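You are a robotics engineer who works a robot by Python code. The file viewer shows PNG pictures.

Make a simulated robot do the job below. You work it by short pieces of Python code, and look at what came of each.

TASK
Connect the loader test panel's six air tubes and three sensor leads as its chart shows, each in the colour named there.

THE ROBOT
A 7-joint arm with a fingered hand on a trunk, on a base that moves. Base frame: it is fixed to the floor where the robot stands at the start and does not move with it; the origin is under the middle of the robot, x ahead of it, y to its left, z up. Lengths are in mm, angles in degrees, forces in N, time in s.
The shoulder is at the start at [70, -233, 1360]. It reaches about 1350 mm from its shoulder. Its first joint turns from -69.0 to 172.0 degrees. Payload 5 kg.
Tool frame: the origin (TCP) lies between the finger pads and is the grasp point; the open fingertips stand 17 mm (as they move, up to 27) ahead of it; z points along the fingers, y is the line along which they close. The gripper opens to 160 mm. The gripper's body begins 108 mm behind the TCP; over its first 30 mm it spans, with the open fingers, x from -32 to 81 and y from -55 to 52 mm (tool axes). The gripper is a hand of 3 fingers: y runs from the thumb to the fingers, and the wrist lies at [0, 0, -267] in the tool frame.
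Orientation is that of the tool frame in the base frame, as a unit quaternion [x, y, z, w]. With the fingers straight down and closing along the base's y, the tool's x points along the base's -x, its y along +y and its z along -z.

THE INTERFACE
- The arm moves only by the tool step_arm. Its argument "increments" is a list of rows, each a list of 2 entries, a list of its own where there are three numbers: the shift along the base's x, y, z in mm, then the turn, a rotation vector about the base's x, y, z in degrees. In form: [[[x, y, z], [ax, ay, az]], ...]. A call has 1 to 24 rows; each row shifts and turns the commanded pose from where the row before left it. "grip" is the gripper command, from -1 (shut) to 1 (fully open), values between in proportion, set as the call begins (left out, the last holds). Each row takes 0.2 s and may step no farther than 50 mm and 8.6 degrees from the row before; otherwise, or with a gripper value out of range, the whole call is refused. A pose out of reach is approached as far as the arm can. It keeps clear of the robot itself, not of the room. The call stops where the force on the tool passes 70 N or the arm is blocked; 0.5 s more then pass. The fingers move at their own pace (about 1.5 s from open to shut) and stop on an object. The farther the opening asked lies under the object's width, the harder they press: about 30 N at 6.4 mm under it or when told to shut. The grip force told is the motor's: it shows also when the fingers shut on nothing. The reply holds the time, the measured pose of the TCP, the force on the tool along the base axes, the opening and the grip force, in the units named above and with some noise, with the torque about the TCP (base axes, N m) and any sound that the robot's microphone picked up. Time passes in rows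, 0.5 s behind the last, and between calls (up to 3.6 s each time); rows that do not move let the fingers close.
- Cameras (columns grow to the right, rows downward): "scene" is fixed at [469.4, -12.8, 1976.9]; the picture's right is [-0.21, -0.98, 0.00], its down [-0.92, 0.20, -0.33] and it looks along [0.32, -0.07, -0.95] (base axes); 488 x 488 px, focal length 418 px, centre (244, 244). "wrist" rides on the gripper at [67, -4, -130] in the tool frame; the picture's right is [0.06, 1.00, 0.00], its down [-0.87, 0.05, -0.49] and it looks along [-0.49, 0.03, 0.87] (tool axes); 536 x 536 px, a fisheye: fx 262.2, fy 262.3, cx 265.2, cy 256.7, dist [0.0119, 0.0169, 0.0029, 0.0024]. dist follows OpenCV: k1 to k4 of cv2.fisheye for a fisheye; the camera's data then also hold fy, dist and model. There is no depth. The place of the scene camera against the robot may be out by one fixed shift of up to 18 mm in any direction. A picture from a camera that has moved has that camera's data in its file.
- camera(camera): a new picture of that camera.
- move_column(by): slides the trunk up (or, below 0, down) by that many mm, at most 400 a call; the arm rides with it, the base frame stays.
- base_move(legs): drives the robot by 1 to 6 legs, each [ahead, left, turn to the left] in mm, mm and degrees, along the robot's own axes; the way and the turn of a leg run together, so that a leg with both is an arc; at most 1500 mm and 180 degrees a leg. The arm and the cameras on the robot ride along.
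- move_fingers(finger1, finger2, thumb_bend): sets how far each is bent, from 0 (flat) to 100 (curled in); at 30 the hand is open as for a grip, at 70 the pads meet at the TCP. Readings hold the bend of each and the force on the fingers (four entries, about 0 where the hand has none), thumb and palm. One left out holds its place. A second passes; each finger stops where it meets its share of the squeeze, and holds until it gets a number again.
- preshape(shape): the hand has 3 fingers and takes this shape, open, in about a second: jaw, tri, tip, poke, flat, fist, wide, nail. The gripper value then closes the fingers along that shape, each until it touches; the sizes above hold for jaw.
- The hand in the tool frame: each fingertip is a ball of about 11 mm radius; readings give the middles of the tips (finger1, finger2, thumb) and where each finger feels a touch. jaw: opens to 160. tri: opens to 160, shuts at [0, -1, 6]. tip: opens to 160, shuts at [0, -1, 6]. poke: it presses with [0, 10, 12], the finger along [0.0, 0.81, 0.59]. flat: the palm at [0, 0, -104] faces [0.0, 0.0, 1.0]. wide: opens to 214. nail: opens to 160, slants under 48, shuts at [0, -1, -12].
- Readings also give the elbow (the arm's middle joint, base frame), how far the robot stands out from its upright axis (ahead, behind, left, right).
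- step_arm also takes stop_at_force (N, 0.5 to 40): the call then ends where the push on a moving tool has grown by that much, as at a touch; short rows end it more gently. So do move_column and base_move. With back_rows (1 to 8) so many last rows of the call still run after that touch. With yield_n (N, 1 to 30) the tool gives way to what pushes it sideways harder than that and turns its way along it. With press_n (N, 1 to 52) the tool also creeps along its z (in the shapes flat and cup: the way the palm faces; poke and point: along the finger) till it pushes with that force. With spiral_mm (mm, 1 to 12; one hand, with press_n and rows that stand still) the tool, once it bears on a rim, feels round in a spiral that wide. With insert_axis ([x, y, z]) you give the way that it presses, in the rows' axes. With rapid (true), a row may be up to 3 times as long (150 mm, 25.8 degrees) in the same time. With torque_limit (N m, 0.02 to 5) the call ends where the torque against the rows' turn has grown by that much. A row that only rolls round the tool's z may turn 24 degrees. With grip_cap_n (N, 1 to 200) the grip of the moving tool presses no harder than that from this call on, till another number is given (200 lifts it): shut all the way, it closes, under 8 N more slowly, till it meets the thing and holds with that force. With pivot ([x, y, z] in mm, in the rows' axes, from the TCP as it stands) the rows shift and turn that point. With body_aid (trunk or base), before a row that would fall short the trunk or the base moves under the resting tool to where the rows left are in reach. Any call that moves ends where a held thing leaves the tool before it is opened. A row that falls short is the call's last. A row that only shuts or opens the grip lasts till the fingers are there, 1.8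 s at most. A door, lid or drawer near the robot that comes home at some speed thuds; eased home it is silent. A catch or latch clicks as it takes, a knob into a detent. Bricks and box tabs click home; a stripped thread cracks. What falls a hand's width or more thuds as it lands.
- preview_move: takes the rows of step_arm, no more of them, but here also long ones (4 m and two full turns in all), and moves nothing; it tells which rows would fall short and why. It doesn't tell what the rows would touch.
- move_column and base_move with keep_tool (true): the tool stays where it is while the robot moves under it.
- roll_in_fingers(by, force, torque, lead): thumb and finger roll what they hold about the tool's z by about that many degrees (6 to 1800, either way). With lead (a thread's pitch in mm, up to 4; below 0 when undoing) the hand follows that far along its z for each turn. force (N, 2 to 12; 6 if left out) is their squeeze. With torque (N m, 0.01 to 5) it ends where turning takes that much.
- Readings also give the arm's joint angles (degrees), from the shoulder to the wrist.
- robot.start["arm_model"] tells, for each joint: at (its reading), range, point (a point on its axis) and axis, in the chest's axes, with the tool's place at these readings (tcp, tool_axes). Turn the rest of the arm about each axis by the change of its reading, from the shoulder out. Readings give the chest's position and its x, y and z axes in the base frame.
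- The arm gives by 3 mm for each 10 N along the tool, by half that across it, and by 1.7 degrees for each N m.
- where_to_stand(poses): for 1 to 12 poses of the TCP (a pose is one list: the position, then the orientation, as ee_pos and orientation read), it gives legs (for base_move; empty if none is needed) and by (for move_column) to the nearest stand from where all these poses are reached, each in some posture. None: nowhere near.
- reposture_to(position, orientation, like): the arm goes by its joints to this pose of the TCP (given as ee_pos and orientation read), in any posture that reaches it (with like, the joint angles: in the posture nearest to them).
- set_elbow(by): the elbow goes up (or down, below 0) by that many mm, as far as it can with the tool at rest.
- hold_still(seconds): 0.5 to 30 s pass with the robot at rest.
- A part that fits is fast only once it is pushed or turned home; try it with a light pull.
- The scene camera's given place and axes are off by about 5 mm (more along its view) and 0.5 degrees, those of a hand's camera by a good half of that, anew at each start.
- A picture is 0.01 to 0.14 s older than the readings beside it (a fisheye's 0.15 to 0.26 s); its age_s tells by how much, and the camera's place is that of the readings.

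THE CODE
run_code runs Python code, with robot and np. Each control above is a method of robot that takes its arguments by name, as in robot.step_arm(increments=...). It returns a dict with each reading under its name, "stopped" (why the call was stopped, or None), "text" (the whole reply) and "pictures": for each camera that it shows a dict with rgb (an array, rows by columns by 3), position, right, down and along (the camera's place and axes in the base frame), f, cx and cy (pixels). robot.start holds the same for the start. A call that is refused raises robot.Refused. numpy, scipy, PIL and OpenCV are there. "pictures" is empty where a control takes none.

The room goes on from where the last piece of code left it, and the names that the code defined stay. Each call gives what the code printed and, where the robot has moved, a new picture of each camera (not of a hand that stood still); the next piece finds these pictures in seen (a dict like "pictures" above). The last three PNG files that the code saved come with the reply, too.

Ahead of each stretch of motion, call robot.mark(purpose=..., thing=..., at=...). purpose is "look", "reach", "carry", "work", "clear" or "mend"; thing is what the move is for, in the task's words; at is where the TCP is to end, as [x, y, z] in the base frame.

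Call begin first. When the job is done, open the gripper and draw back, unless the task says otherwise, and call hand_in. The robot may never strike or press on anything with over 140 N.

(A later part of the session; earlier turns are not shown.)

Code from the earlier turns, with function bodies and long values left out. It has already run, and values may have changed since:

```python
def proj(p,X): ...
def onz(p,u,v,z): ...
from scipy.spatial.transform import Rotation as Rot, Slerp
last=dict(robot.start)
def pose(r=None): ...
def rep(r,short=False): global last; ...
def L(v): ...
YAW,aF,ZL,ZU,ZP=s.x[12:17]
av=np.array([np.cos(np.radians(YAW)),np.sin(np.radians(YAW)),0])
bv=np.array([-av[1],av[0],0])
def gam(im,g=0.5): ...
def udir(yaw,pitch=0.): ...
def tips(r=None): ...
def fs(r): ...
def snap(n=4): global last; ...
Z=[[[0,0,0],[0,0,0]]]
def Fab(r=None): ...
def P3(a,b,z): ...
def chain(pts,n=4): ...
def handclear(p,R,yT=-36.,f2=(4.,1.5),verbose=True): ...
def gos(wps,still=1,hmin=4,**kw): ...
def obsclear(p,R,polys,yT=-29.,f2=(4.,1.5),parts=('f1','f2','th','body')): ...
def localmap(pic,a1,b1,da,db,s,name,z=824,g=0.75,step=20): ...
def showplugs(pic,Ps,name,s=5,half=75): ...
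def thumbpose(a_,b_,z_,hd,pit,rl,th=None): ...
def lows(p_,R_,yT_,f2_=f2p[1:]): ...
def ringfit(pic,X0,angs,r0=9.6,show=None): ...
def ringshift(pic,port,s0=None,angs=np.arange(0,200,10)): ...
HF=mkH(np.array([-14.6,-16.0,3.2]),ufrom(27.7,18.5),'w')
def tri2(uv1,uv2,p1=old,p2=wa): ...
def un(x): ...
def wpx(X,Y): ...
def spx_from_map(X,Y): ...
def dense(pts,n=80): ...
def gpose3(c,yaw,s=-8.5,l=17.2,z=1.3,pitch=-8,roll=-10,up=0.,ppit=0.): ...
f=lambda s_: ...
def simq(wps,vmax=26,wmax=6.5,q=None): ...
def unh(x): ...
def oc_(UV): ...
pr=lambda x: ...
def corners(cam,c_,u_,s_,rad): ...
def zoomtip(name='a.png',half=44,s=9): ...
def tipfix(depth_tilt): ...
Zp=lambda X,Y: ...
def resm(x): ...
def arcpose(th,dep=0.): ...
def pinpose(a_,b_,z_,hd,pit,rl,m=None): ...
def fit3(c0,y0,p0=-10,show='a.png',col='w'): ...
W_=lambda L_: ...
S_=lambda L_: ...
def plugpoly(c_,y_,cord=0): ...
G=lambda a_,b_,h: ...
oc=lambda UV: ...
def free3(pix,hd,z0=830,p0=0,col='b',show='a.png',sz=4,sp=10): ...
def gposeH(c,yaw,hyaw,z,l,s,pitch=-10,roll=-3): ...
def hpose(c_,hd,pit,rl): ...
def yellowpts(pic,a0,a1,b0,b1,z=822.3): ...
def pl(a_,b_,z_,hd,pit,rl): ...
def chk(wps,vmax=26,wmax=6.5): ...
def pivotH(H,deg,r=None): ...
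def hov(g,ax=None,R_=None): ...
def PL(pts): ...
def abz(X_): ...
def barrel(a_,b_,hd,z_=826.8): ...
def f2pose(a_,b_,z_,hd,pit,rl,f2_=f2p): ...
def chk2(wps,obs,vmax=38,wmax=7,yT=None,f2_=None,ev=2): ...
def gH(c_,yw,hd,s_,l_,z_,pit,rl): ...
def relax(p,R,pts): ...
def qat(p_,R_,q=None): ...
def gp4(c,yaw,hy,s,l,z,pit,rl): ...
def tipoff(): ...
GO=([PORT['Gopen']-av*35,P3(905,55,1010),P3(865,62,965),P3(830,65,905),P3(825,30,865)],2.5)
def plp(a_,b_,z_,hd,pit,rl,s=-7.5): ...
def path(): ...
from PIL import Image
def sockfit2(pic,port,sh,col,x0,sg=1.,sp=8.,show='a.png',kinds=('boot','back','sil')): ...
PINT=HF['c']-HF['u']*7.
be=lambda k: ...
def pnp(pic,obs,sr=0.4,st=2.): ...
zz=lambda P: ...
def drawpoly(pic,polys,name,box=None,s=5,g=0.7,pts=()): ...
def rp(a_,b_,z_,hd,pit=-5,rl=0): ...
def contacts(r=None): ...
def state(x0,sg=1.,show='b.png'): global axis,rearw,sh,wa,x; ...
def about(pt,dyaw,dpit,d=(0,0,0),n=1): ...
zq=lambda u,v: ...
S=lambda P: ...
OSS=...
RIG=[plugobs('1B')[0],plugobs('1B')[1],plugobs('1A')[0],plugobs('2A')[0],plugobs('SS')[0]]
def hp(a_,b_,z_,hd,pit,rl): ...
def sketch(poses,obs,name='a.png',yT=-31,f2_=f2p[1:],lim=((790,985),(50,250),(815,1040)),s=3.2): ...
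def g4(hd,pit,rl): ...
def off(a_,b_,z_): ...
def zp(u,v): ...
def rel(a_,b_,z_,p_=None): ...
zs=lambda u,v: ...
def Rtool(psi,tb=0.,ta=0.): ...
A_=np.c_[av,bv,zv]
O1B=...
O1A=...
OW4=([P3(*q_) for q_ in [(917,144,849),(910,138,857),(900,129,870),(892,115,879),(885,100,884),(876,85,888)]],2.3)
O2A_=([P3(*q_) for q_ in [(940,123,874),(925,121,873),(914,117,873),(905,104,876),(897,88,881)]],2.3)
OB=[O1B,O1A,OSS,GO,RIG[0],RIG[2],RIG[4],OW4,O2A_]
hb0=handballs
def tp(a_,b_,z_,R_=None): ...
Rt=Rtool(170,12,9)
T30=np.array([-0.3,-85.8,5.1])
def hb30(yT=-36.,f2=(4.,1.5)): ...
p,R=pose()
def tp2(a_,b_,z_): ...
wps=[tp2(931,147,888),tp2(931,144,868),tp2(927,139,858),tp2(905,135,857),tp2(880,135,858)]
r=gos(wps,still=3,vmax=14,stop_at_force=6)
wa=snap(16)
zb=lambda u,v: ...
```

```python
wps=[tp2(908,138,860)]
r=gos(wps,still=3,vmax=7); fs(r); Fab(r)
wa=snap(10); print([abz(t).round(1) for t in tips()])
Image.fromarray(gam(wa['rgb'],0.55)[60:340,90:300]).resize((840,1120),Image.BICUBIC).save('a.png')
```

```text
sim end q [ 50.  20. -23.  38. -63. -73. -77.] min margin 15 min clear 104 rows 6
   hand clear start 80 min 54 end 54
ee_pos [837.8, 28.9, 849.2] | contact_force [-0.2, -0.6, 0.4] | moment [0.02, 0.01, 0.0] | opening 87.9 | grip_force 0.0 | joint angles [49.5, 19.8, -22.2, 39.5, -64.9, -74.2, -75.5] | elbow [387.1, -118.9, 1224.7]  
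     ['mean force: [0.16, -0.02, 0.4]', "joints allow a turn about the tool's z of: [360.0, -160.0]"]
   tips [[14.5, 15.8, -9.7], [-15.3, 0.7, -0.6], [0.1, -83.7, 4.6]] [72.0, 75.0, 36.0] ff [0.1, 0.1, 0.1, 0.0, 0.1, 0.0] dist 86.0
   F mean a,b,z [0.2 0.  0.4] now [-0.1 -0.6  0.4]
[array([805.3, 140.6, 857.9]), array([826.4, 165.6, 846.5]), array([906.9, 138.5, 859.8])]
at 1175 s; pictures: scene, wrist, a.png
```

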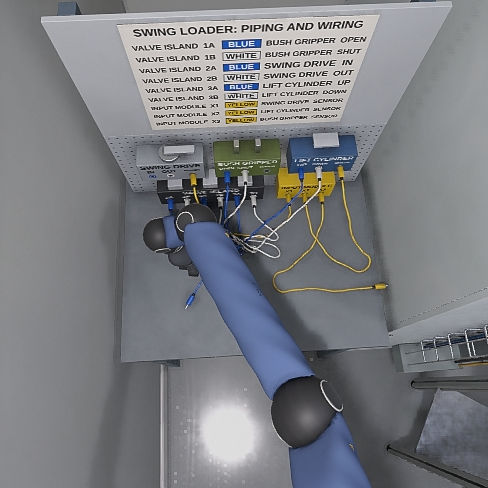

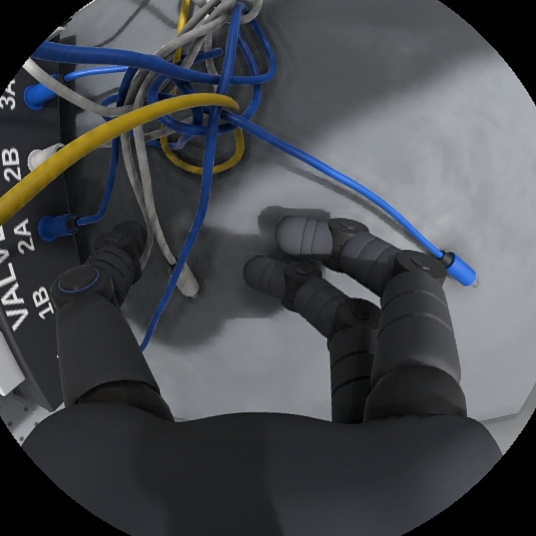

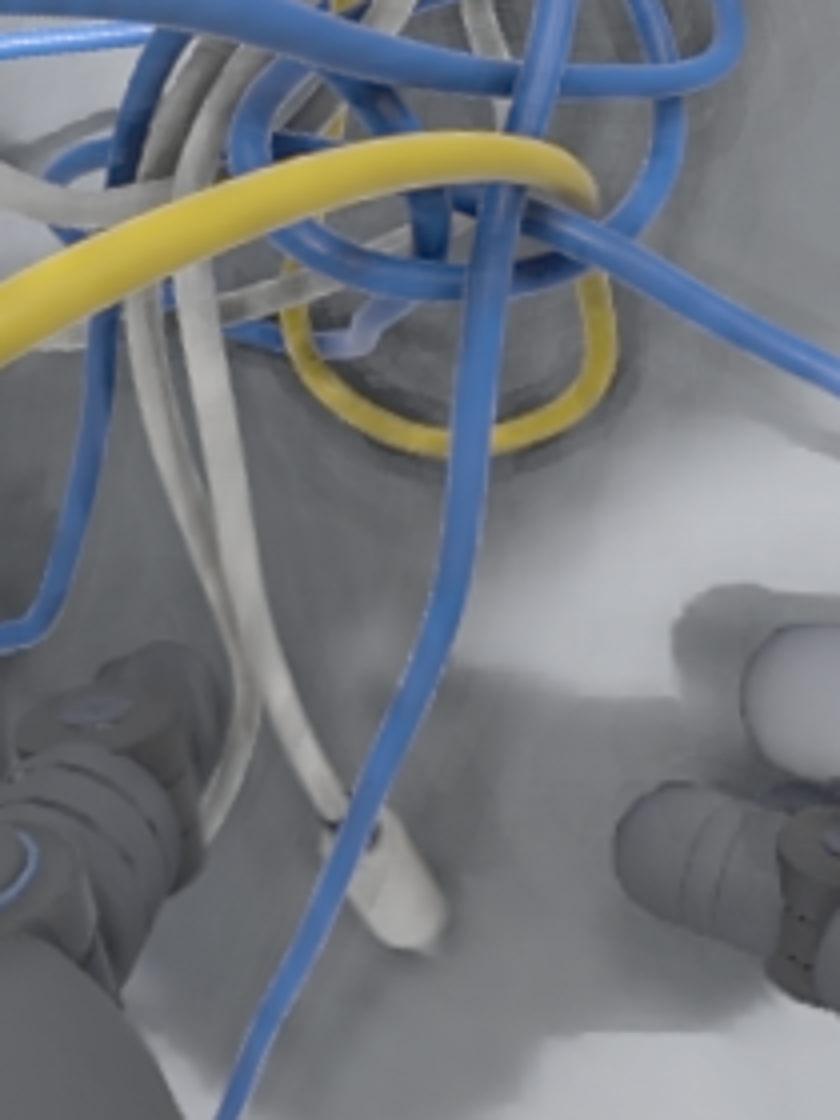

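```python
zb=lambda u,v:(90+(u+.5)/4-.5,60+(v+.5)/4-.5)
c4b=free3(zb(385,880),85,837,-37,'w','a.png',sz=3,sp=10)
print('cam',abz(wa['position']).round()); 
wa_prev=wa
for nm,pts in (('w4',[(195,280),(215,420),(240,580),(275,700),(330,810)]),('1B',[(140,300),(160,420),(205,540),(245,660),(240,750),(205,840)]),('1A',[(500,210),(470,420),(455,580),(410,710),(360,830),(295,960),(235,1110)])):
    for q_ in pts:
        print(nm,q_,[abz(onz(wa,*zb(*q_),z_)).round()[:2].tolist() for z_ in (845,855,865,875,885,895)])
Image.fromarray(gam(wa['rgb'],0.5)[170:370,90:230]).resize((840,1200),Image.BICUBIC).save('b.png')
```

```text
fit a,b,z 882.6 173.9 838.4 heading 83.7 pitch -37.6 {'boot': 10, 'front': 17, 'back': 5, 'sil': 23} rms 0.28 sd [0.8 0.5 1.3 0.6 0.6] f2 [-16.3  55.   -2.4] th [-38.9 -28.   -2.9] yaw off -35.4
cam [796. 110. 990.]
w4 (195, 280) [[901.0, 70.0], [894.0, 72.0], [886.0, 75.0], [879.0, 78.0], [872.0, 81.0], [865.0, 84.0]]
w4 (215, 420) [[899.0, 93.0], [892.0, 95.0], [885.0, 96.0], [878.0, 97.0], [871.0, 98.0], [864.0, 99.0]]
w4 (240, 580) [[898.0, 120.0], [891.0, 119.0], [884.0, 118.0], [877.0, 118.0], [870.0, 117.0], [863.0, 116.0]]
w4 (275, 700) [[894.0, 140.0], [888.0, 138.0], [881.0, 136.0], [874.0, 134.0], [867.0, 132.0], [860.0, 130.0]]
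w4 (330, 810) [[887.0, 159.0], [881.0, 156.0], [875.0, 152.0], [868.0, 149.0], [862.0, 146.0], [856.0, 142.0]]
1B (140, 300) [[913.0, 70.0], [905.0, 73.0], [897.0, 76.0], [889.0, 79.0], [881.0, 81.0], [873.0, 84.0]]
1B (160, 420) [[910.0, 92.0], [903.0, 93.0], [895.0, 94.0], [887.0, 95.0], [879.0, 97.0], [871.0, 98.0]]
1B (205, 540) [[904.0, 113.0], [896.0, 112.0], [889.0, 112.0], [882.0, 112.0], [874.0, 112.0], [867.0, 112.0]]
1B (245, 660) [[899.0, 133.0], [892.0, 132.0], [885.0, 130.0], [878.0, 128.0], [871.0, 127.0], [864.0, 125.0]]
1B (240, 750) [[903.0, 148.0], [896.0, 146.0], [888.0, 143.0], [881.0, 140.0], [874.0, 138.0], [866.0, 135.0]]
1B (205, 840) [[915.0, 165.0], [907.0, 161.0], [899.0, 157.0], [890.0, 154.0], [882.0, 150.0], [874.0, 146.0]]
1A (500, 210) [[848.0, 69.0], [844.0, 72.0], [840.0, 75.0], [837.0, 78.0], [833.0, 81.0], [830.0, 83.0]]
1A (470, 420) [[854.0, 100.0], [850.0, 101.0], [846.0, 101.0], [842.0, 102.0], [838.0, 103.0], [834.0, 103.0]]
1A (455, 580) [[859.0, 123.0], [855.0, 122.0], [851.0, 122.0], [846.0, 121.0], [842.0, 120.0], [838.0, 119.0]]
1A (410, 710) [[869.0, 143.0], [864.0, 141.0], [859.0, 138.0], [854.0, 136.0], [849.0, 134.0], [844.0, 132.0]]
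1A (360, 830) [[882.0, 163.0], [876.0, 159.0], [870.0, 156.0], [864.0, 152.0], [858.0, 148.0], [852.0, 145.0]]
1A (295, 960) [[901.0, 188.0], [894.0, 182.0], [886.0, 177.0], [879.0, 172.0], [872.0, 166.0], [865.0, 161.0]]
1A (235, 1110) [[925.0, 224.0], [916.0, 216.0], [907.0, 208.0], [898.0, 200.0], [890.0, 192.0], [881.0, 184.0]]
at 1175 s; pictures: a.png, b.png
```

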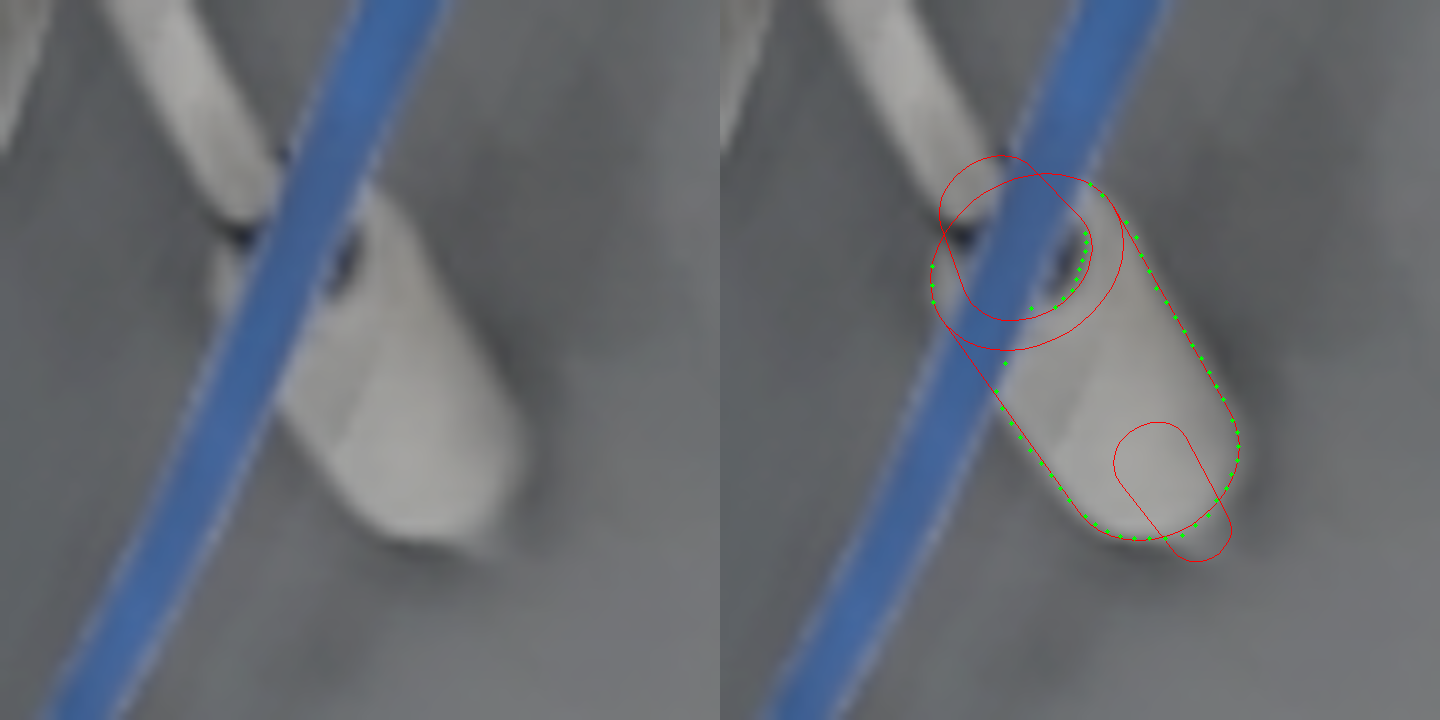

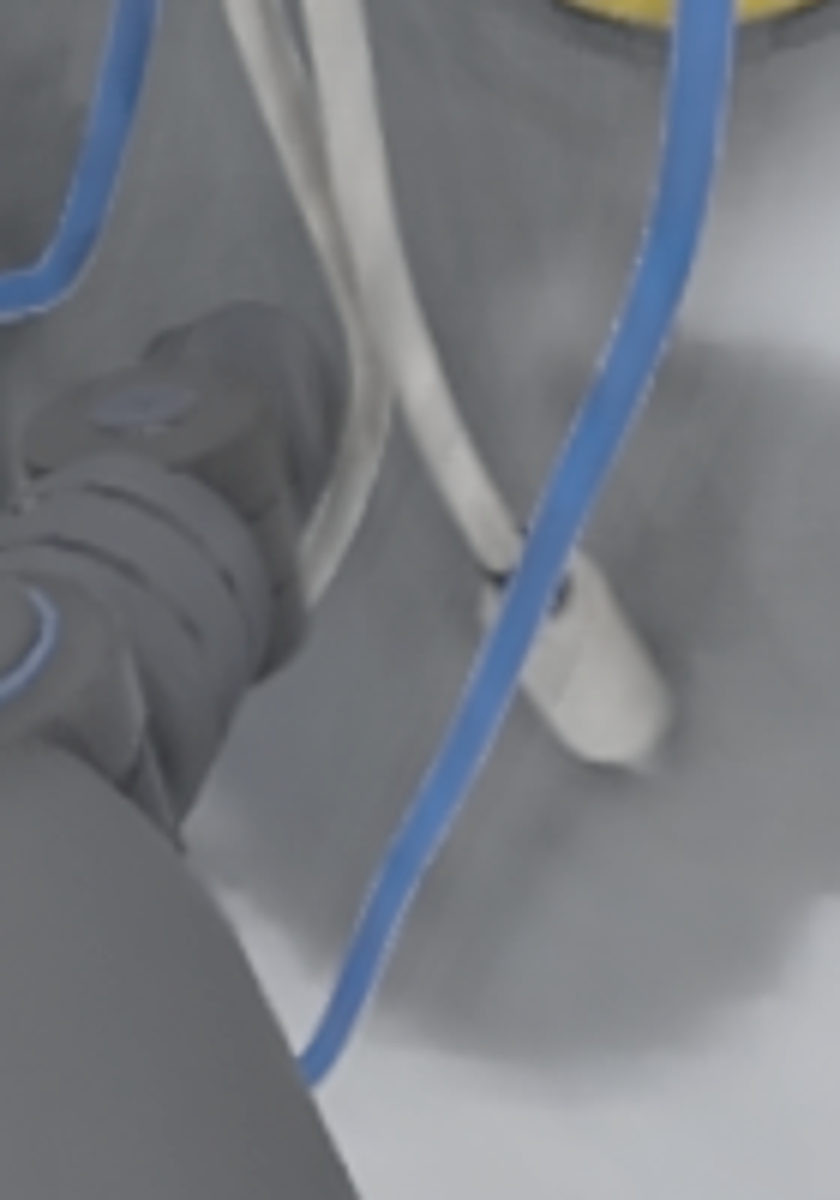

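```python
c4,y4_,p4_=c4b; pin4=c4-udir(y4_,p4_)*7; print(abz(pin4).round(1))
O1B=([P3(*q_) for q_ in [(940,171,874),(925,168,868),(904,159,860),(892,145,860),(886,130,864),(886,112,870),(885,96,878),(881,81,885)]],2.3)
O1A=([P3(*q_) for q_ in [(940,219,874),(920,219,873),(912,215,872),(900,202,873),(879,172,875),(863,151,877),(852,135,879),(843,120,882),(838,103,885),(832,81,888)]],2.3)
OW4=([P3(*q_) for q_ in [(881,157,851),(880,146,860),(878,135,869),(874,117,879),(871,98,885),(870,81,888)]],2.3)
OW4p=([c4-udir(y4_,p4_)*10,c4+udir(y4_,p4_)*10],6.8)
OB=[O1B,O1A,OSS,GO,RIG[0],RIG[2],OW4,OW4p]
handballs=hb0
pg,Rg=g4(83,-34,-32)
for o in [(-30,16,48),(-30,16,25),(-28,15,12),(-15,14,10),(-3,11,9),(1,5,5),(0,0,0)]:
    p_=off(*o); print(o,handclear(p_,Rg,-33.8,(-0.2,-1.1),False),obsclear(p_,Rg,OB,-33.8,(-0.2,-1.1)),[abz(p_+Rg@np.array(t)).round().tolist() for t in [(14.5,15.8,-9.7),(-15.3,0,-1),(-0.5,-33.8,5.1)]],'low',round(min((p_+Rg@q_)[2]-r_ for k in ('f1','f2') for q_,r_ in handballs(-33.8,(-0.2,-1.1))[k]),1))
p,R=pose()
Rm=Rot.from_matrix([R,Rg]).mean().as_matrix()
handballs=hb30
wps=[tp2(911,142,885),(P3(912,152,915)-Rot.from_matrix([R,R,Rg]).mean().as_matrix()@T30,Rot.from_matrix([R,R,Rg]).mean().as_matrix()),(off(-30,16,52),Rg)]
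chk2(wps,OB,vmax=18,ev=1)
```

```text
[882.  168.4 842.7]
(-30, 16, 48) 88.8 [48.7, 19.1, 38.9, 53.6, 64.1, 68.0, 41.9, 41.4] [[837.0, 151.0, 902.0], [839.0, 181.0, 884.0], [871.0, 193.0, 900.0]] low 874.5
(-30, 16, 25) 88.8 [35.9, 2.3, 43.0, 57.0, 60.0, 64.1, 32.6, 26.3] [[837.0, 151.0, 879.0], [839.0, 181.0, 862.0], [871.0, 193.0, 878.0]] low 851.5
(-28, 15, 12) 86.8 [31.1, 5.6, 43.6, 59.8, 58.9, 63.8, 25.1, 15.5] [[839.0, 150.0, 866.0], [841.0, 180.0, 848.0], [873.0, 192.0, 864.0]] low 838.5
(-15, 14, 10) 73.8 [23.4, -3.7, 36.7, 53.4, 46.9, 52.1, 15.4, 8.3] [[852.0, 149.0, 864.0], [854.0, 179.0, 846.0], [886.0, 191.0, 862.0]] low 836.5
(-3, 11, 9) 61.8 [13.6, -13.0, 27.9, 46.8, 35.4, 42.0, 3.0, -3.4] [[864.0, 146.0, 863.0], [866.0, 176.0, 846.0], [898.0, 188.0, 862.0]] low 835.5
(1, 5, 5) 57.8 [7.9, -11.7, 20.1, 43.4, 32.1, 40.2, -0.9, -5.2] [[868.0, 140.0, 859.0], [870.0, 170.0, 842.0], [902.0, 182.0, 858.0]] low 831.5
(0, 0, 0) 58.8 [6.1, -13.5, 16.4, 42.7, 35.0, 42.2, 3.6, -2.5] [[867.0, 135.0, 854.0], [869.0, 165.0, 836.0], [901.0, 177.0, 852.0]] low 826.5
0 [825. 150. 849.] q [ 50.  20. -23.  38. -63. -73. -77.] hc 53.1 [3.3, 25.2, 33.3, 61.1, 31.6, 67.0, 15.5, 24.0]
1 [825. 152. 858.] q [ 50.  20. -22.  38. -64. -74. -76.] hc 52.3 [5.6, 27.0, 34.3, 65.6, 31.3, 66.9, 17.7, 27.5]
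2 [826. 154. 873.] q [ 51.  20. -21.  39. -67. -75. -75.] hc 51.1 [15.7, 27.0, 31.4, 72.1, 30.2, 68.5, 23.4, 36.9]
3 [827. 151. 883.] q [ 50.  21. -23.  43. -68. -76. -76.] hc 50.2 [24.2, 24.3, 30.8, 65.6, 29.2, 67.7, 32.2, 44.9]
4 [828. 144. 892.] q [ 48.  22. -26.  48. -69. -76. -78.] hc 49.6 [32.1, 19.0, 29.7, 56.0, 33.8, 68.9, 40.8, 49.2]
5 [829. 140. 895.] q [ 47.  24. -30.  52. -68. -75. -80.] hc 49.4 [35.9, 17.0, 32.3, 50.5, 36.8, 67.2, 42.4, 51.8]
6 [830. 140. 896.] q [ 47.  26. -35.  55. -66. -74. -84.] hc 50.0 [37.2, 17.0, 33.2, 49.5, 38.1, 61.5, 42.2, 51.8]
7 [832. 142. 896.] q [ 47.  28. -40.  58. -63. -72. -87.] hc 50.5 [40.5, 16.9, 32.8, 49.2, 41.2, 55.9, 41.5, 50.8]
8 [835. 146. 896.] q [ 48.  30. -46.  61. -59. -70. -91.] hc 51.1 [44.5, 17.1, 33.3, 49.0, 46.2, 50.7, 40.8, 48.9]
9 [838. 151. 896.] q [ 49.  32. -52.  63. -54. -69. -96.] hc 52.0 [50.3, 17.9, 34.1, 48.6, 51.6, 47.2, 40.8, 46.7]
10 [842. 159. 896.] q [  50.   33.  -58.   65.  -49.  -67. -100.] hc 53.3 [51.8, 19.6, 34.9, 50.2, 59.3, 46.8, 42.1, 44.9]
11 [845. 166. 896.] q [  51.   34.  -63.   66.  -46.  -65. -103.] hc 54.7 [52.9, 21.9, 37.1, 52.5, 67.1, 49.5, 43.6, 44.1]
12 [847. 170. 896.] q [  52.   35.  -65.   67.  -44.  -65. -105.] hc 55.5 [54.1, 22.8, 38.1, 53.7, 71.4, 50.7, 44.1, 44.0]
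at 1175 s; pictures: none, as the robot has not moved
```

```python
robot.mark(purpose='reach',thing='white air tube plug (2B to swing drive out)',at=L(pg))
wps[-1]=(off(-34,14,50),Rg)
r=gos(wps,still=0,vmax=18); handballs=hb0
r=rep(robot.move_fingers(thumb_bend=59.3)); r=rep(robot.step_arm(increments=Z*2)); fs(r); Fab(r)
wa=snap(10); print([abz(t).round(1) for t in tips()])
drawpoly(wa,[O1B[0],O1A[0],OW4[0]],'c.png',box=(110,90,370,340),s=4,g=0.6)
c4b=free3(proj(wa,c4),84,838,-37,'w','a.png',sz=3,sp=10)
```

```text
sim end q [  52.   35.  -65.   67.  -44.  -65. -104.] min margin 15 min clear 90 rows 12
   hand clear start 53 min 49 end 60
ee_pos [859.4, 43.6, 896.1] | contact_force [-0.8, -0.2, 0.0] | moment [-0.02, -0.01, 0.02] | opening 86.9 | grip_force 0.1 | joint angles [52.3, 34.9, -65.7, 68.0, -45.3, -65.6, -102.6] | elbow [397.2, -240.8, 1263.1]  
     ["joints allow a turn about the tool's z of: [350.0, -130.0]"]
ee_pos [859.3, 43.3, 896.1] | contact_force [-0.3, -0.4, 0.6] | moment [0.0, 0.04, 0.03] | opening 40.8 | grip_force 0.1 | joint angles [52.2, 34.9, -65.7, 68.0, -45.3, -65.6, -102.6] | elbow [397.2, -240.8, 1263.1]  
     ['mean force: [-0.12, 0.15, -0.04]']
ee_pos [859.3, 43.3, 896.1] | contact_force [1.2, -0.5, 0.0] | moment [0.02, 0.0, 0.02] | opening 39.7 | grip_force 0.0 | joint angles [52.3, 34.9, -65.7, 68.0, -45.3, -65.6, -102.6] | elbow [397.2, -240.8, 1263.1]  
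     ['mean force: [0.07, -0.02, 0.12]', "joints allow a turn about the tool's z of: [350.0, -130.0]"]
   tips [[14.5, 15.8, -9.7], [-15.3, 0.7, -0.6], [-0.9, -33.9, 5.2]] [72.0, 75.0, 59.0] ff [0.0, 0.0, 0.0, 0.0, 0.0, 0.0] dist 37.9
   F mean a,b,z [ 0.1 -0.   0.1] now [ 1.3 -0.3  0. ]
[array([834. , 150.8, 904.5]), array([835.9, 180.1, 886.2]), array([867.5, 193.3, 902.6])]
   fit a,b,z 886.5 175.1 836.7 heading 82.6 pitch -37.9 {'boot': 13, 'front': 17, 'back': 6, 'sil': 23} rms 0.39 sd [0.8 0.2 1.7 0.7 0.9] f2 [-31.7  50.8  38.1] th [-28.3  21.2  61.6] yaw off 0.5
at 1180 s; pictures: scene, wrist, c.png, a.png
```

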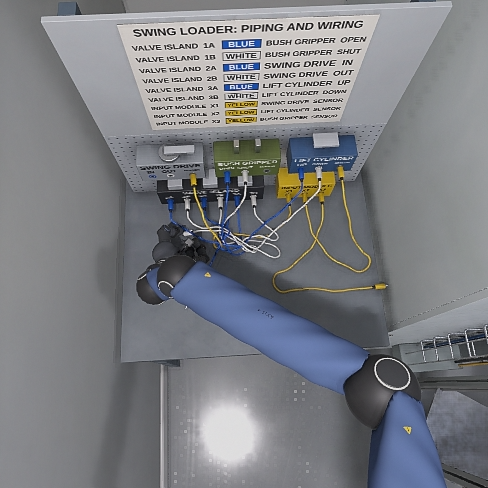

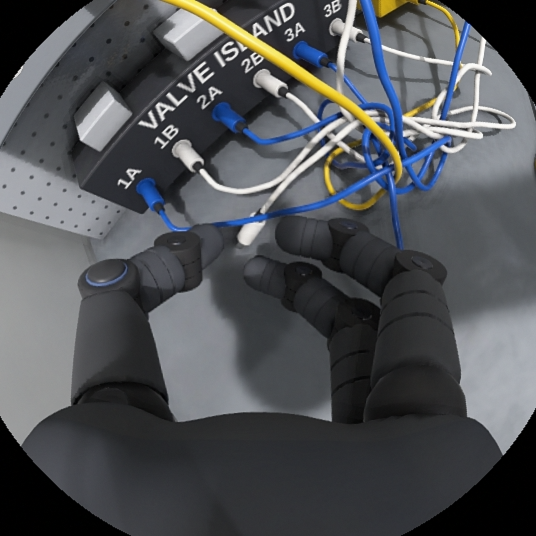

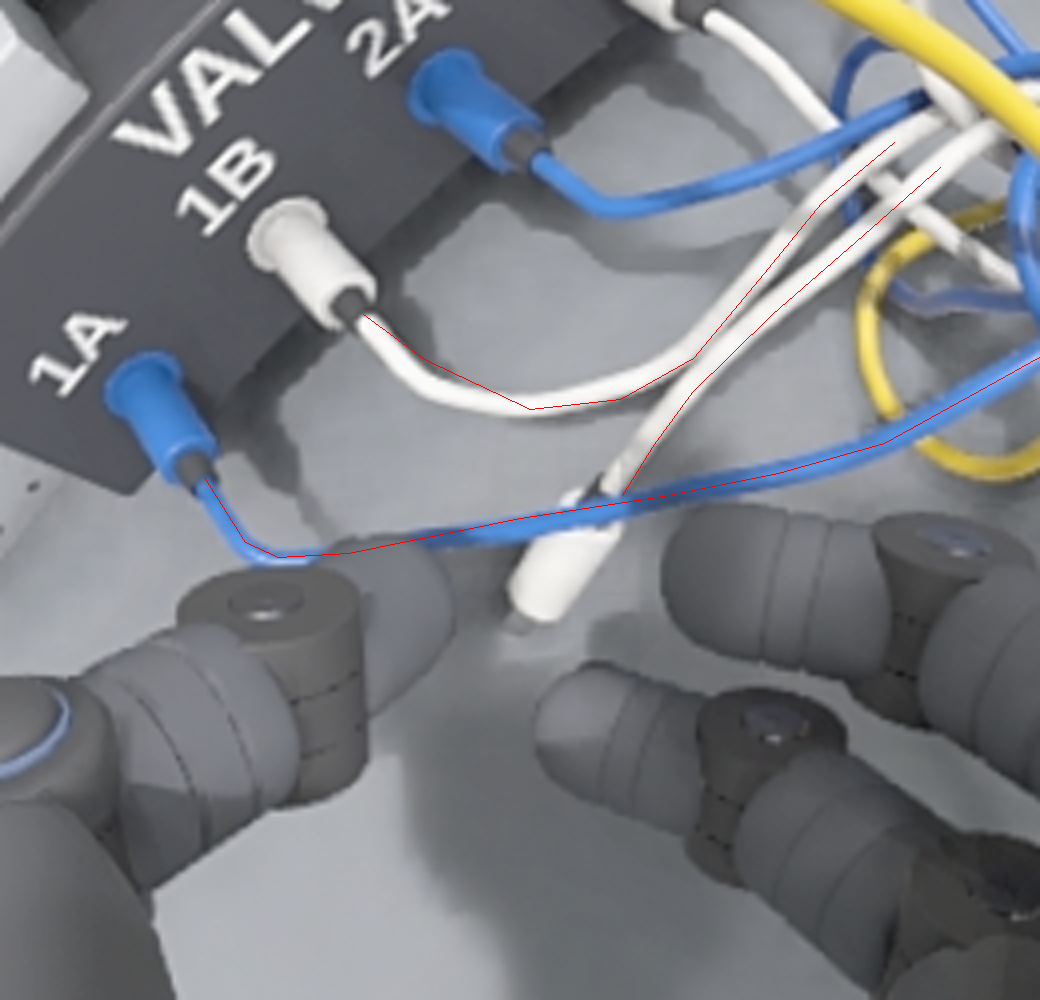

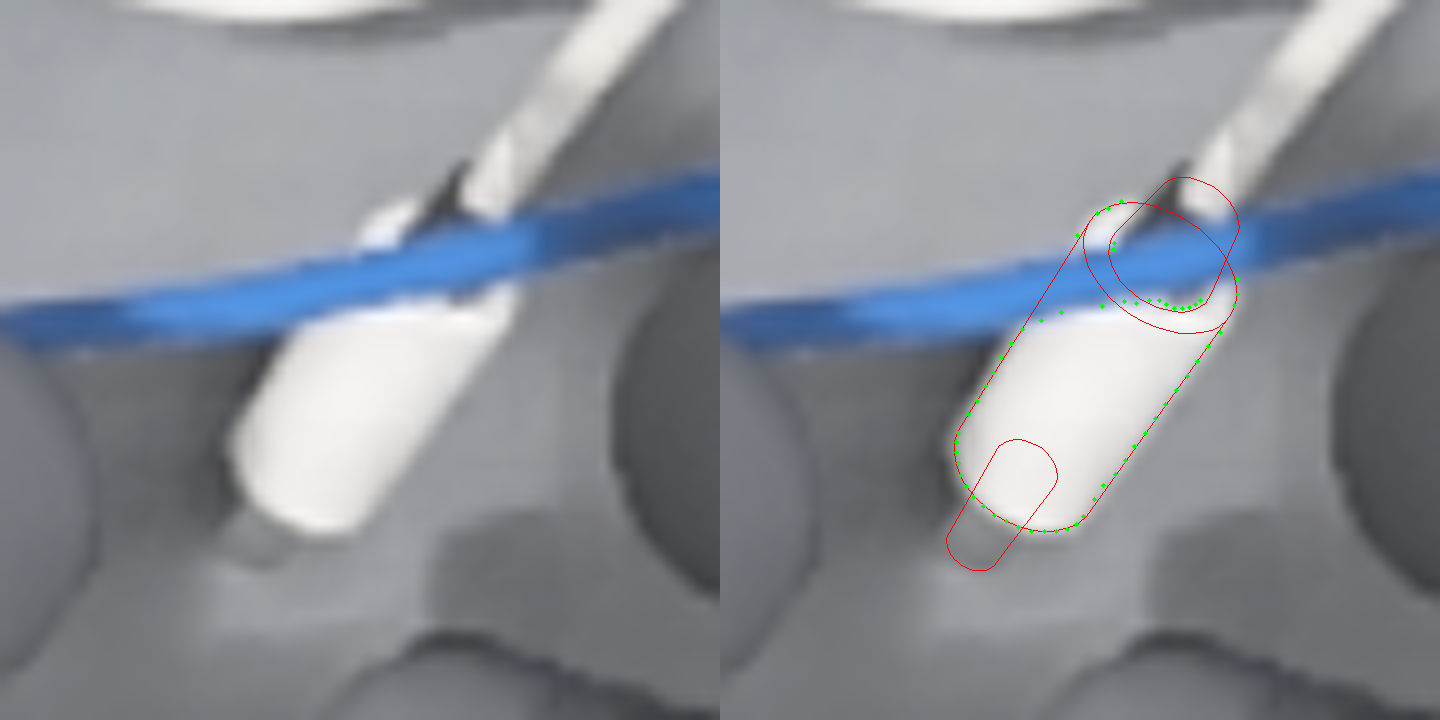

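```python
c4=P3(885.6,174.8,838.4); y4_=YAW+83; p4_=-37.8; pin4=c4-udir(y4_,p4_)*7
OW4p=([c4-udir(y4_,p4_)*10,c4+udir(y4_,p4_)*10],6.8); OB[-1]=OW4p
pg,Rg=g4(83,-34,-32)
wps=[(off(-36,12,26),Rg),(off(-33,10,12),Rg),(off(-22,6,8.5),Rg),(off(-15,5,7),Rg)]
chk2(wps,OB,vmax=9,ev=1)
r=gos(wps,still=3,vmax=9,stop_at_force=5); fs(r); Fab(r)
wa=snap(10); print([abz(t).round(1) for t in tips()],last.get('touch'))
Image.fromarray(gam(wa['rgb'],0.7)[130:340,130:340]).resize((1050,1050),Image.BICUBIC).save('b.png')
```

```text
0 [844. 170. 895.] q [  52.   35.  -66.   67.  -45.  -65. -103.] hc 92.0 [51.9, 22.4, 40.0, 55.1, 67.7, 71.6, 45.4, 46.2]
1 [844. 170. 891.] q [  52.   35.  -67.   67.  -44.  -64. -103.] hc 92.1 [49.0, 19.2, 40.4, 54.7, 66.4, 70.6, 43.3, 43.4]
2 [844. 169. 883.] q [  52.   35.  -67.   66.  -43.  -64. -104.] hc 92.1 [43.6, 13.2, 41.0, 54.5, 64.3, 69.1, 39.4, 38.0]
3 [844. 168. 876.] q [  52.   35.  -68.   66.  -42.  -63. -104.] hc 92.0 [38.6, 6.4, 41.6, 55.0, 62.8, 68.3, 35.6, 31.2]
4 [844. 167. 868.] q [  52.   34.  -69.   65.  -41.  -63. -104.] hc 91.7 [34.4, 2.7, 41.9, 56.1, 62.0, 68.2, 29.9, 24.6]
5 [845. 166. 860.] q [  52.   34.  -70.   64.  -40.  -62. -105.] hc 90.2 [30.6, 5.1, 41.8, 57.8, 60.9, 67.8, 24.3, 17.4]
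6 [849. 164. 855.] q [  52.   34.  -70.   63.  -39.  -61. -105.] hc 86.9 [26.9, 3.8, 39.6, 56.7, 58.0, 65.7, 20.1, 12.1]
7 [857. 161. 853.] q [  53.   34.  -71.   62.  -38.  -60. -106.] hc 79.0 [20.6, -2.3, 33.7, 51.8, 50.5, 59.3, 15.8, 6.6]
8 [862. 160. 852.] q [  53.   34.  -71.   61.  -38.  -60. -107.] hc 73.5 [16.6, -6.8, 30.4, 48.9, 45.5, 54.5, 13.9, 4.7]
9 [865. 160. 852.] q [  53.   33.  -71.   60.  -37.  -59. -107.] hc 70.9 [14.9, -8.4, 28.9, 47.7, 43.2, 52.2, 11.3, 4.4]
sim end q [  53.   33.  -71.   60.  -37.  -59. -107.] min margin 39 min clear 89 rows 9
   hand clear start 92 min 71 end 71
ee_pos [878.0, 31.5, 852.7] | contact_force [-0.9, 0.3, -0.1] | moment [0.02, 0.0, -0.03] | opening 39.3 | grip_force 0.0 | joint angles [52.7, 33.6, -70.2, 61.5, -37.1, -60.7, -107.3] | elbow [397.0, -229.4, 1259.5]  
     ['mean force: [0.09, -0.1, -0.27]', "joints allow a turn about the tool's z of: [350.0, -120.0]"]
   tips [[14.5, 15.8, -9.7], [-15.3, 0.7, -0.6], [-0.9, -33.9, 5.2]] [72.0, 75.0, 59.0] ff [0.0, 0.0, 0.0, 0.0, 0.0, 0.0] dist 37.9
   F mean a,b,z [ 0.1 -0.1 -0.3] now [-0.9  0.2 -0.1]
[array([854.7, 140.6, 860.4]), array([856.7, 169.9, 842. ]), array([888.3, 183. , 858.4])] None
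at 1185 s; pictures: scene, wrist, b.png
```

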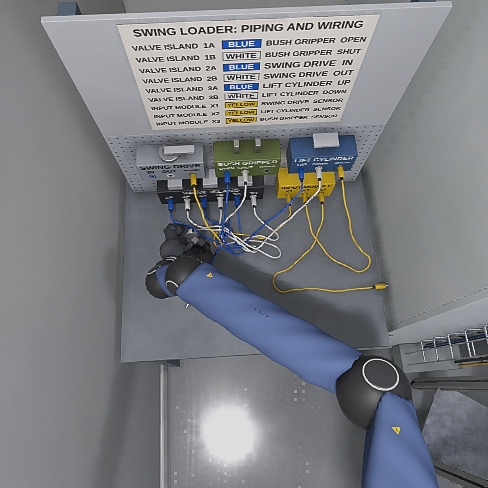

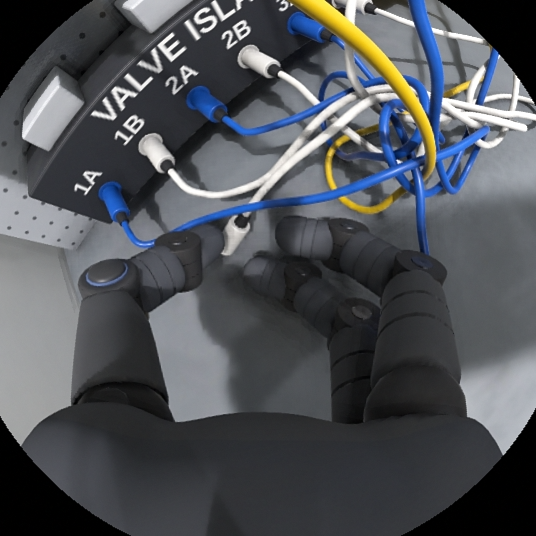

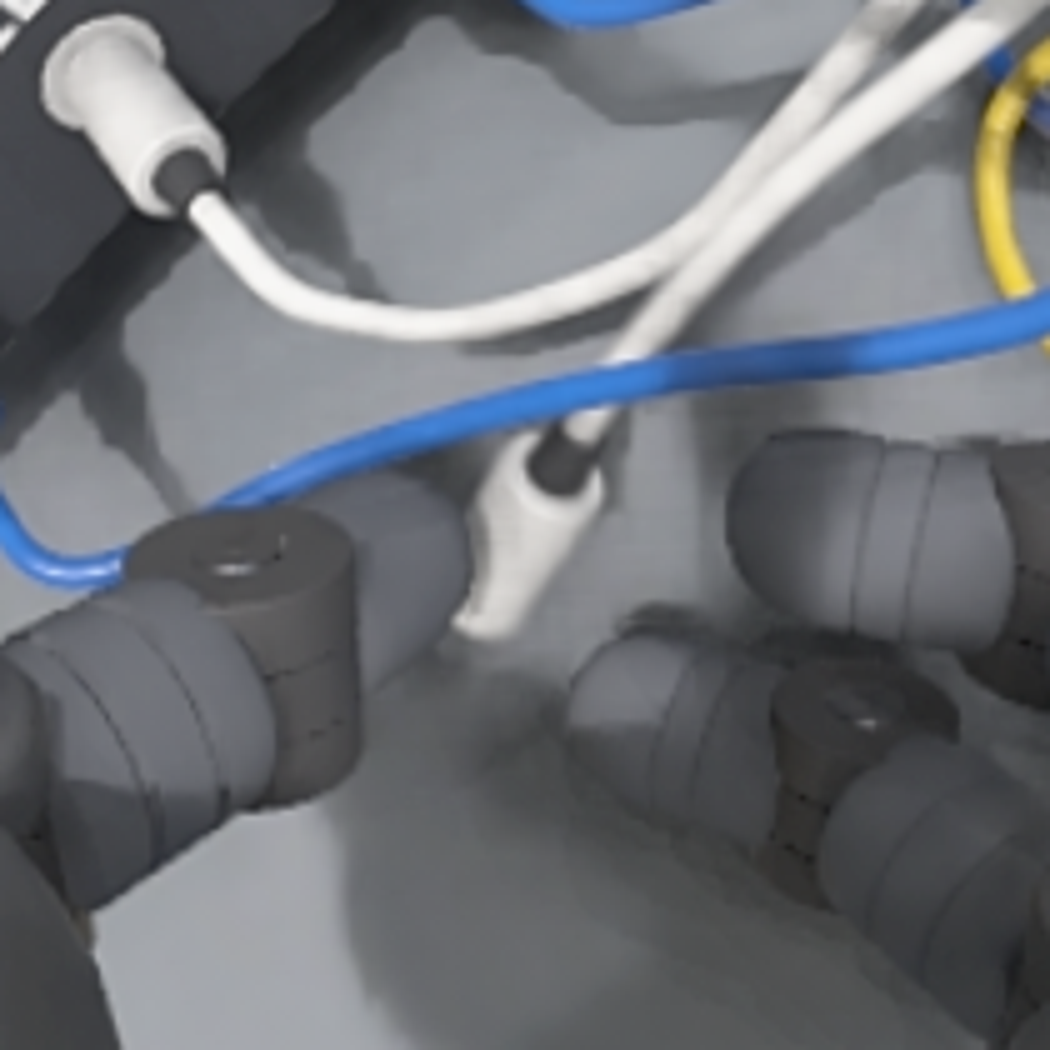

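```python
zb=lambda u,v:(130+(u+.5)/5-.5,130+(v+.5)/5-.5)
c4b=free3(zb(520,540),84,838.5,-38,'w','a.png',sz=2,sp=10)
p,R=pose()
pin_=c4b[0]-udir(c4b[1],c4b[2])*7
print('pinch pt',abz(pin_).round(1),'HF coords',(HF['F'].T@(R.T@(pin_-p))).round(1),'PINT',(HF['F'].T@PINT).round(1))
```

```text
fit a,b,z 891.0 172.7 835.7 heading 82.4 pitch -35.9 {'boot': 17, 'front': 8, 'back': 6, 'sil': 20} rms 0.16 sd [0.6 0.2 1.2 0.6 0.6] f2 [-9.6 33.6  0.9] th [-5.4  4.  24.2] yaw off 0.5
pinch pt [890.2 167.1 839.8] HF coords [ 14.8 -19.3 -15.8] PINT [13.3 -6.5  5. ]
at 1185 s; pictures: a.png
```

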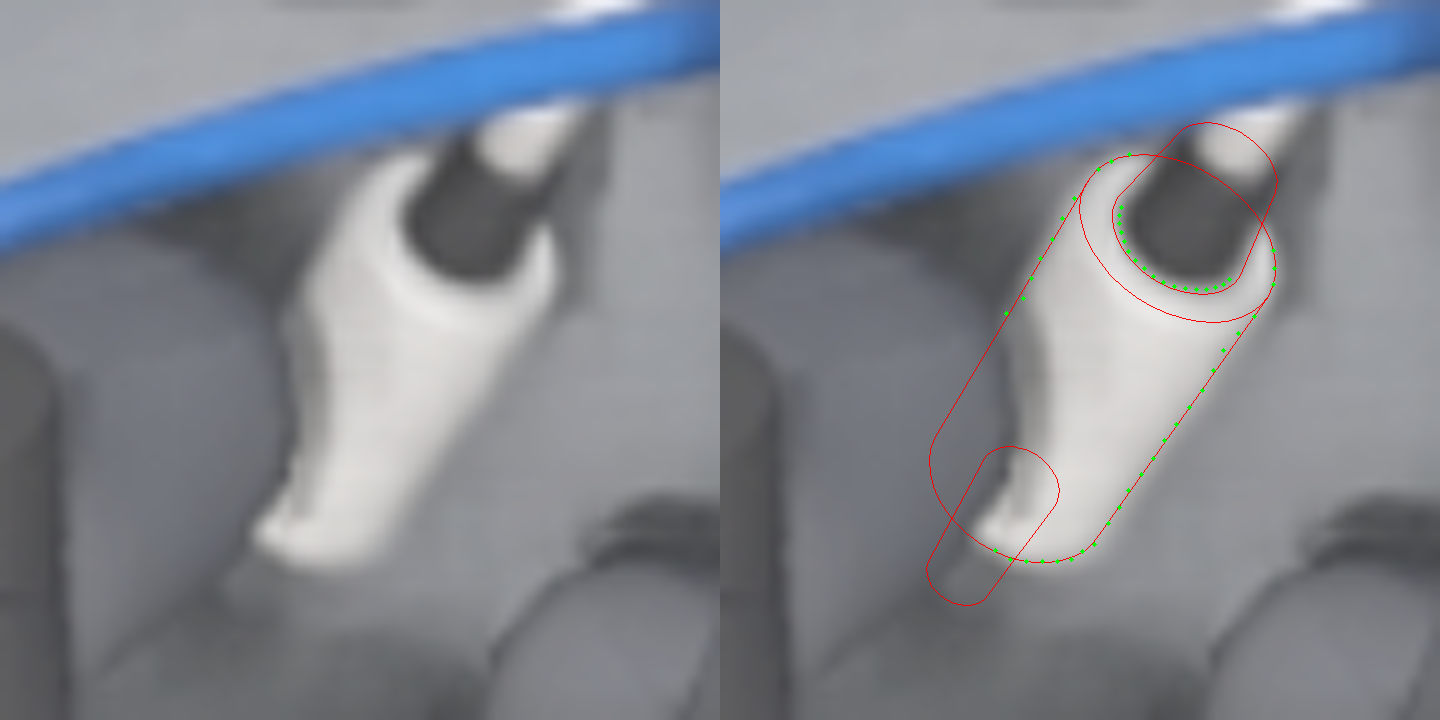

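```python
c4=onz(wa,*proj(wa,c4b[0]),837.3); y4_,p4_=c4b[1:]; pin4=c4-udir(y4_,p4_)*7; print(abz(pin4).round(1))
TG=HF['F']@np.array([14.0,-7.3,4.0])
pg=pin4-R@TG; Rg=R
OW4p=([c4-udir(y4_,p4_)*10,c4+udir(y4_,p4_)*10],6.8); OB[-1]=OW4p
print('now offset',(A_.T@(p-pg)).round(1))
wps=[(off(-10,3.5,5),Rg),(off(-4,1,2),Rg),(off(-1.5,0,0.5),Rg)]
chk2(wps,OB,vmax=5,ev=1)
r=gos(wps,still=3,vmax=5,stop_at_force=4); fs(r); Fab(r)
wa=snap(10); print([abz(t).round(1) for t in tips()],last.get('touch'))
Image.fromarray(gam(wa['rgb'],0.7)[130:340,130:340]).resize((1050,1050),Image.BICUBIC).save('b.png')
c4b=free3(proj(wa,c4+av*3-bv*1),83,837.3,-36,'w','a.png',sz=2,sp=10)
p,R=pose()
pin_=c4b[0]-udir(c4b[1],c4b[2])*7
print('pinch pt',abz(pin_).round(1),'HF coords',(HF['F'].T@(R.T@(pin_-p))).round(1),'PINT',(HF['F'].T@PINT).round(1))
```

```text
[889.4 166.7 841.4]
now offset [-19.    8.1   7.5]
0 [864. 160. 851.] q [  53.   33.  -71.   60.  -36.  -60. -108.] hc 71.2 [14.8, -7.8, 29.4, 48.7, 43.7, 52.6, 12.0, 5.8]
1 [866. 159. 850.] q [  53.   33.  -71.   60.  -36.  -59. -108.] hc 69.6 [13.2, -9.2, 27.9, 47.5, 42.2, 51.5, 10.4, 5.0]
2 [869. 157. 850.] q [  53.   33.  -71.   59.  -36.  -59. -108.] hc 66.4 [10.2, -12.6, 25.2, 45.3, 39.3, 48.8, 7.6, 3.7]
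3 [872. 156. 848.] q [  53.   33.  -71.   59.  -36.  -58. -109.] hc 63.2 [7.6, -13.1, 21.7, 43.6, 36.8, 46.2, 5.1, 2.9]
4 [876. 154. 847.] q [  53.   33.  -71.   58.  -35.  -58. -109.] hc 60.1 [5.6, -13.4, 18.2, 42.3, 34.5, 43.6, 3.2, 2.6]
5 [879. 153. 846.] q [  53.   33.  -72.   57.  -35.  -57. -109.] hc 57.0 [4.2, -11.3, 14.8, 41.0, 32.8, 41.1, 2.3, 2.2]
6 [881. 152. 844.] q [  54.   33.  -72.   57.  -35.  -57. -109.] hc 54.7 [3.5, -8.9, 12.3, 40.2, 31.2, 39.0, 2.2, 0.6]
7 [882. 152. 844.] q [  54.   33.  -72.   57.  -35.  -57. -110.] hc 53.7 [3.4, -8.9, 11.2, 39.8, 30.4, 38.1, 2.4, 0.1]
sim end q [  54.   33.  -72.   57.  -35.  -57. -110.] min margin 48 min clear 98 rows 7
   hand clear start 71 min 54 end 54
ee_pos [895.1, 20.1, 844.2] | contact_force [-0.6, 1.4, 1.0] | moment [-0.02, 0.02, 0.03] | opening 39.3 | grip_force 0.0 | joint angles [53.6, 33.2, -71.7, 58.3, -35.1, -57.9, -109.0] | elbow [400.0, -221.8, 1265.3]  
     ['mean force: [-0.79, 1.08, 0.22]', "joints allow a turn about the tool's z of: [360.0, -120.0]"]
   tips [[14.5, 15.8, -9.7], [-15.3, 0.7, -0.6], [-0.9, -33.9, 5.2]] [72.0, 75.0, 59.0] ff [0.0, 0.0, 0.1, 0.0, 0.0, 0.1] dist 37.9
   F mean a,b,z [-0.9  1.   0.2] now [-0.8  1.3  1. ]
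[array([872.2, 131.7, 853.3]), array([874.2, 161. , 834.9]), array([905.7, 174.2, 851.4])] None
   fit a,b,z 896.5 170.6 833.6 heading 86.3 pitch -31.9 {'boot': 17, 'front': 17, 'back': 6, 'sil': 17} rms 0.18 sd [0.5 0.3 1.1 0.5 0.6] f2 [-10.   21.6  -4.6] th [-5.8 -9.  17.3] yaw off -3.3
pinch pt [896.1 164.6 837.3] HF coords [ 16.3 -12.3  -3.8] PINT [13.3 -6.5  5. ]
at 1188 s; pictures: scene, wrist, b.png, a.png
```

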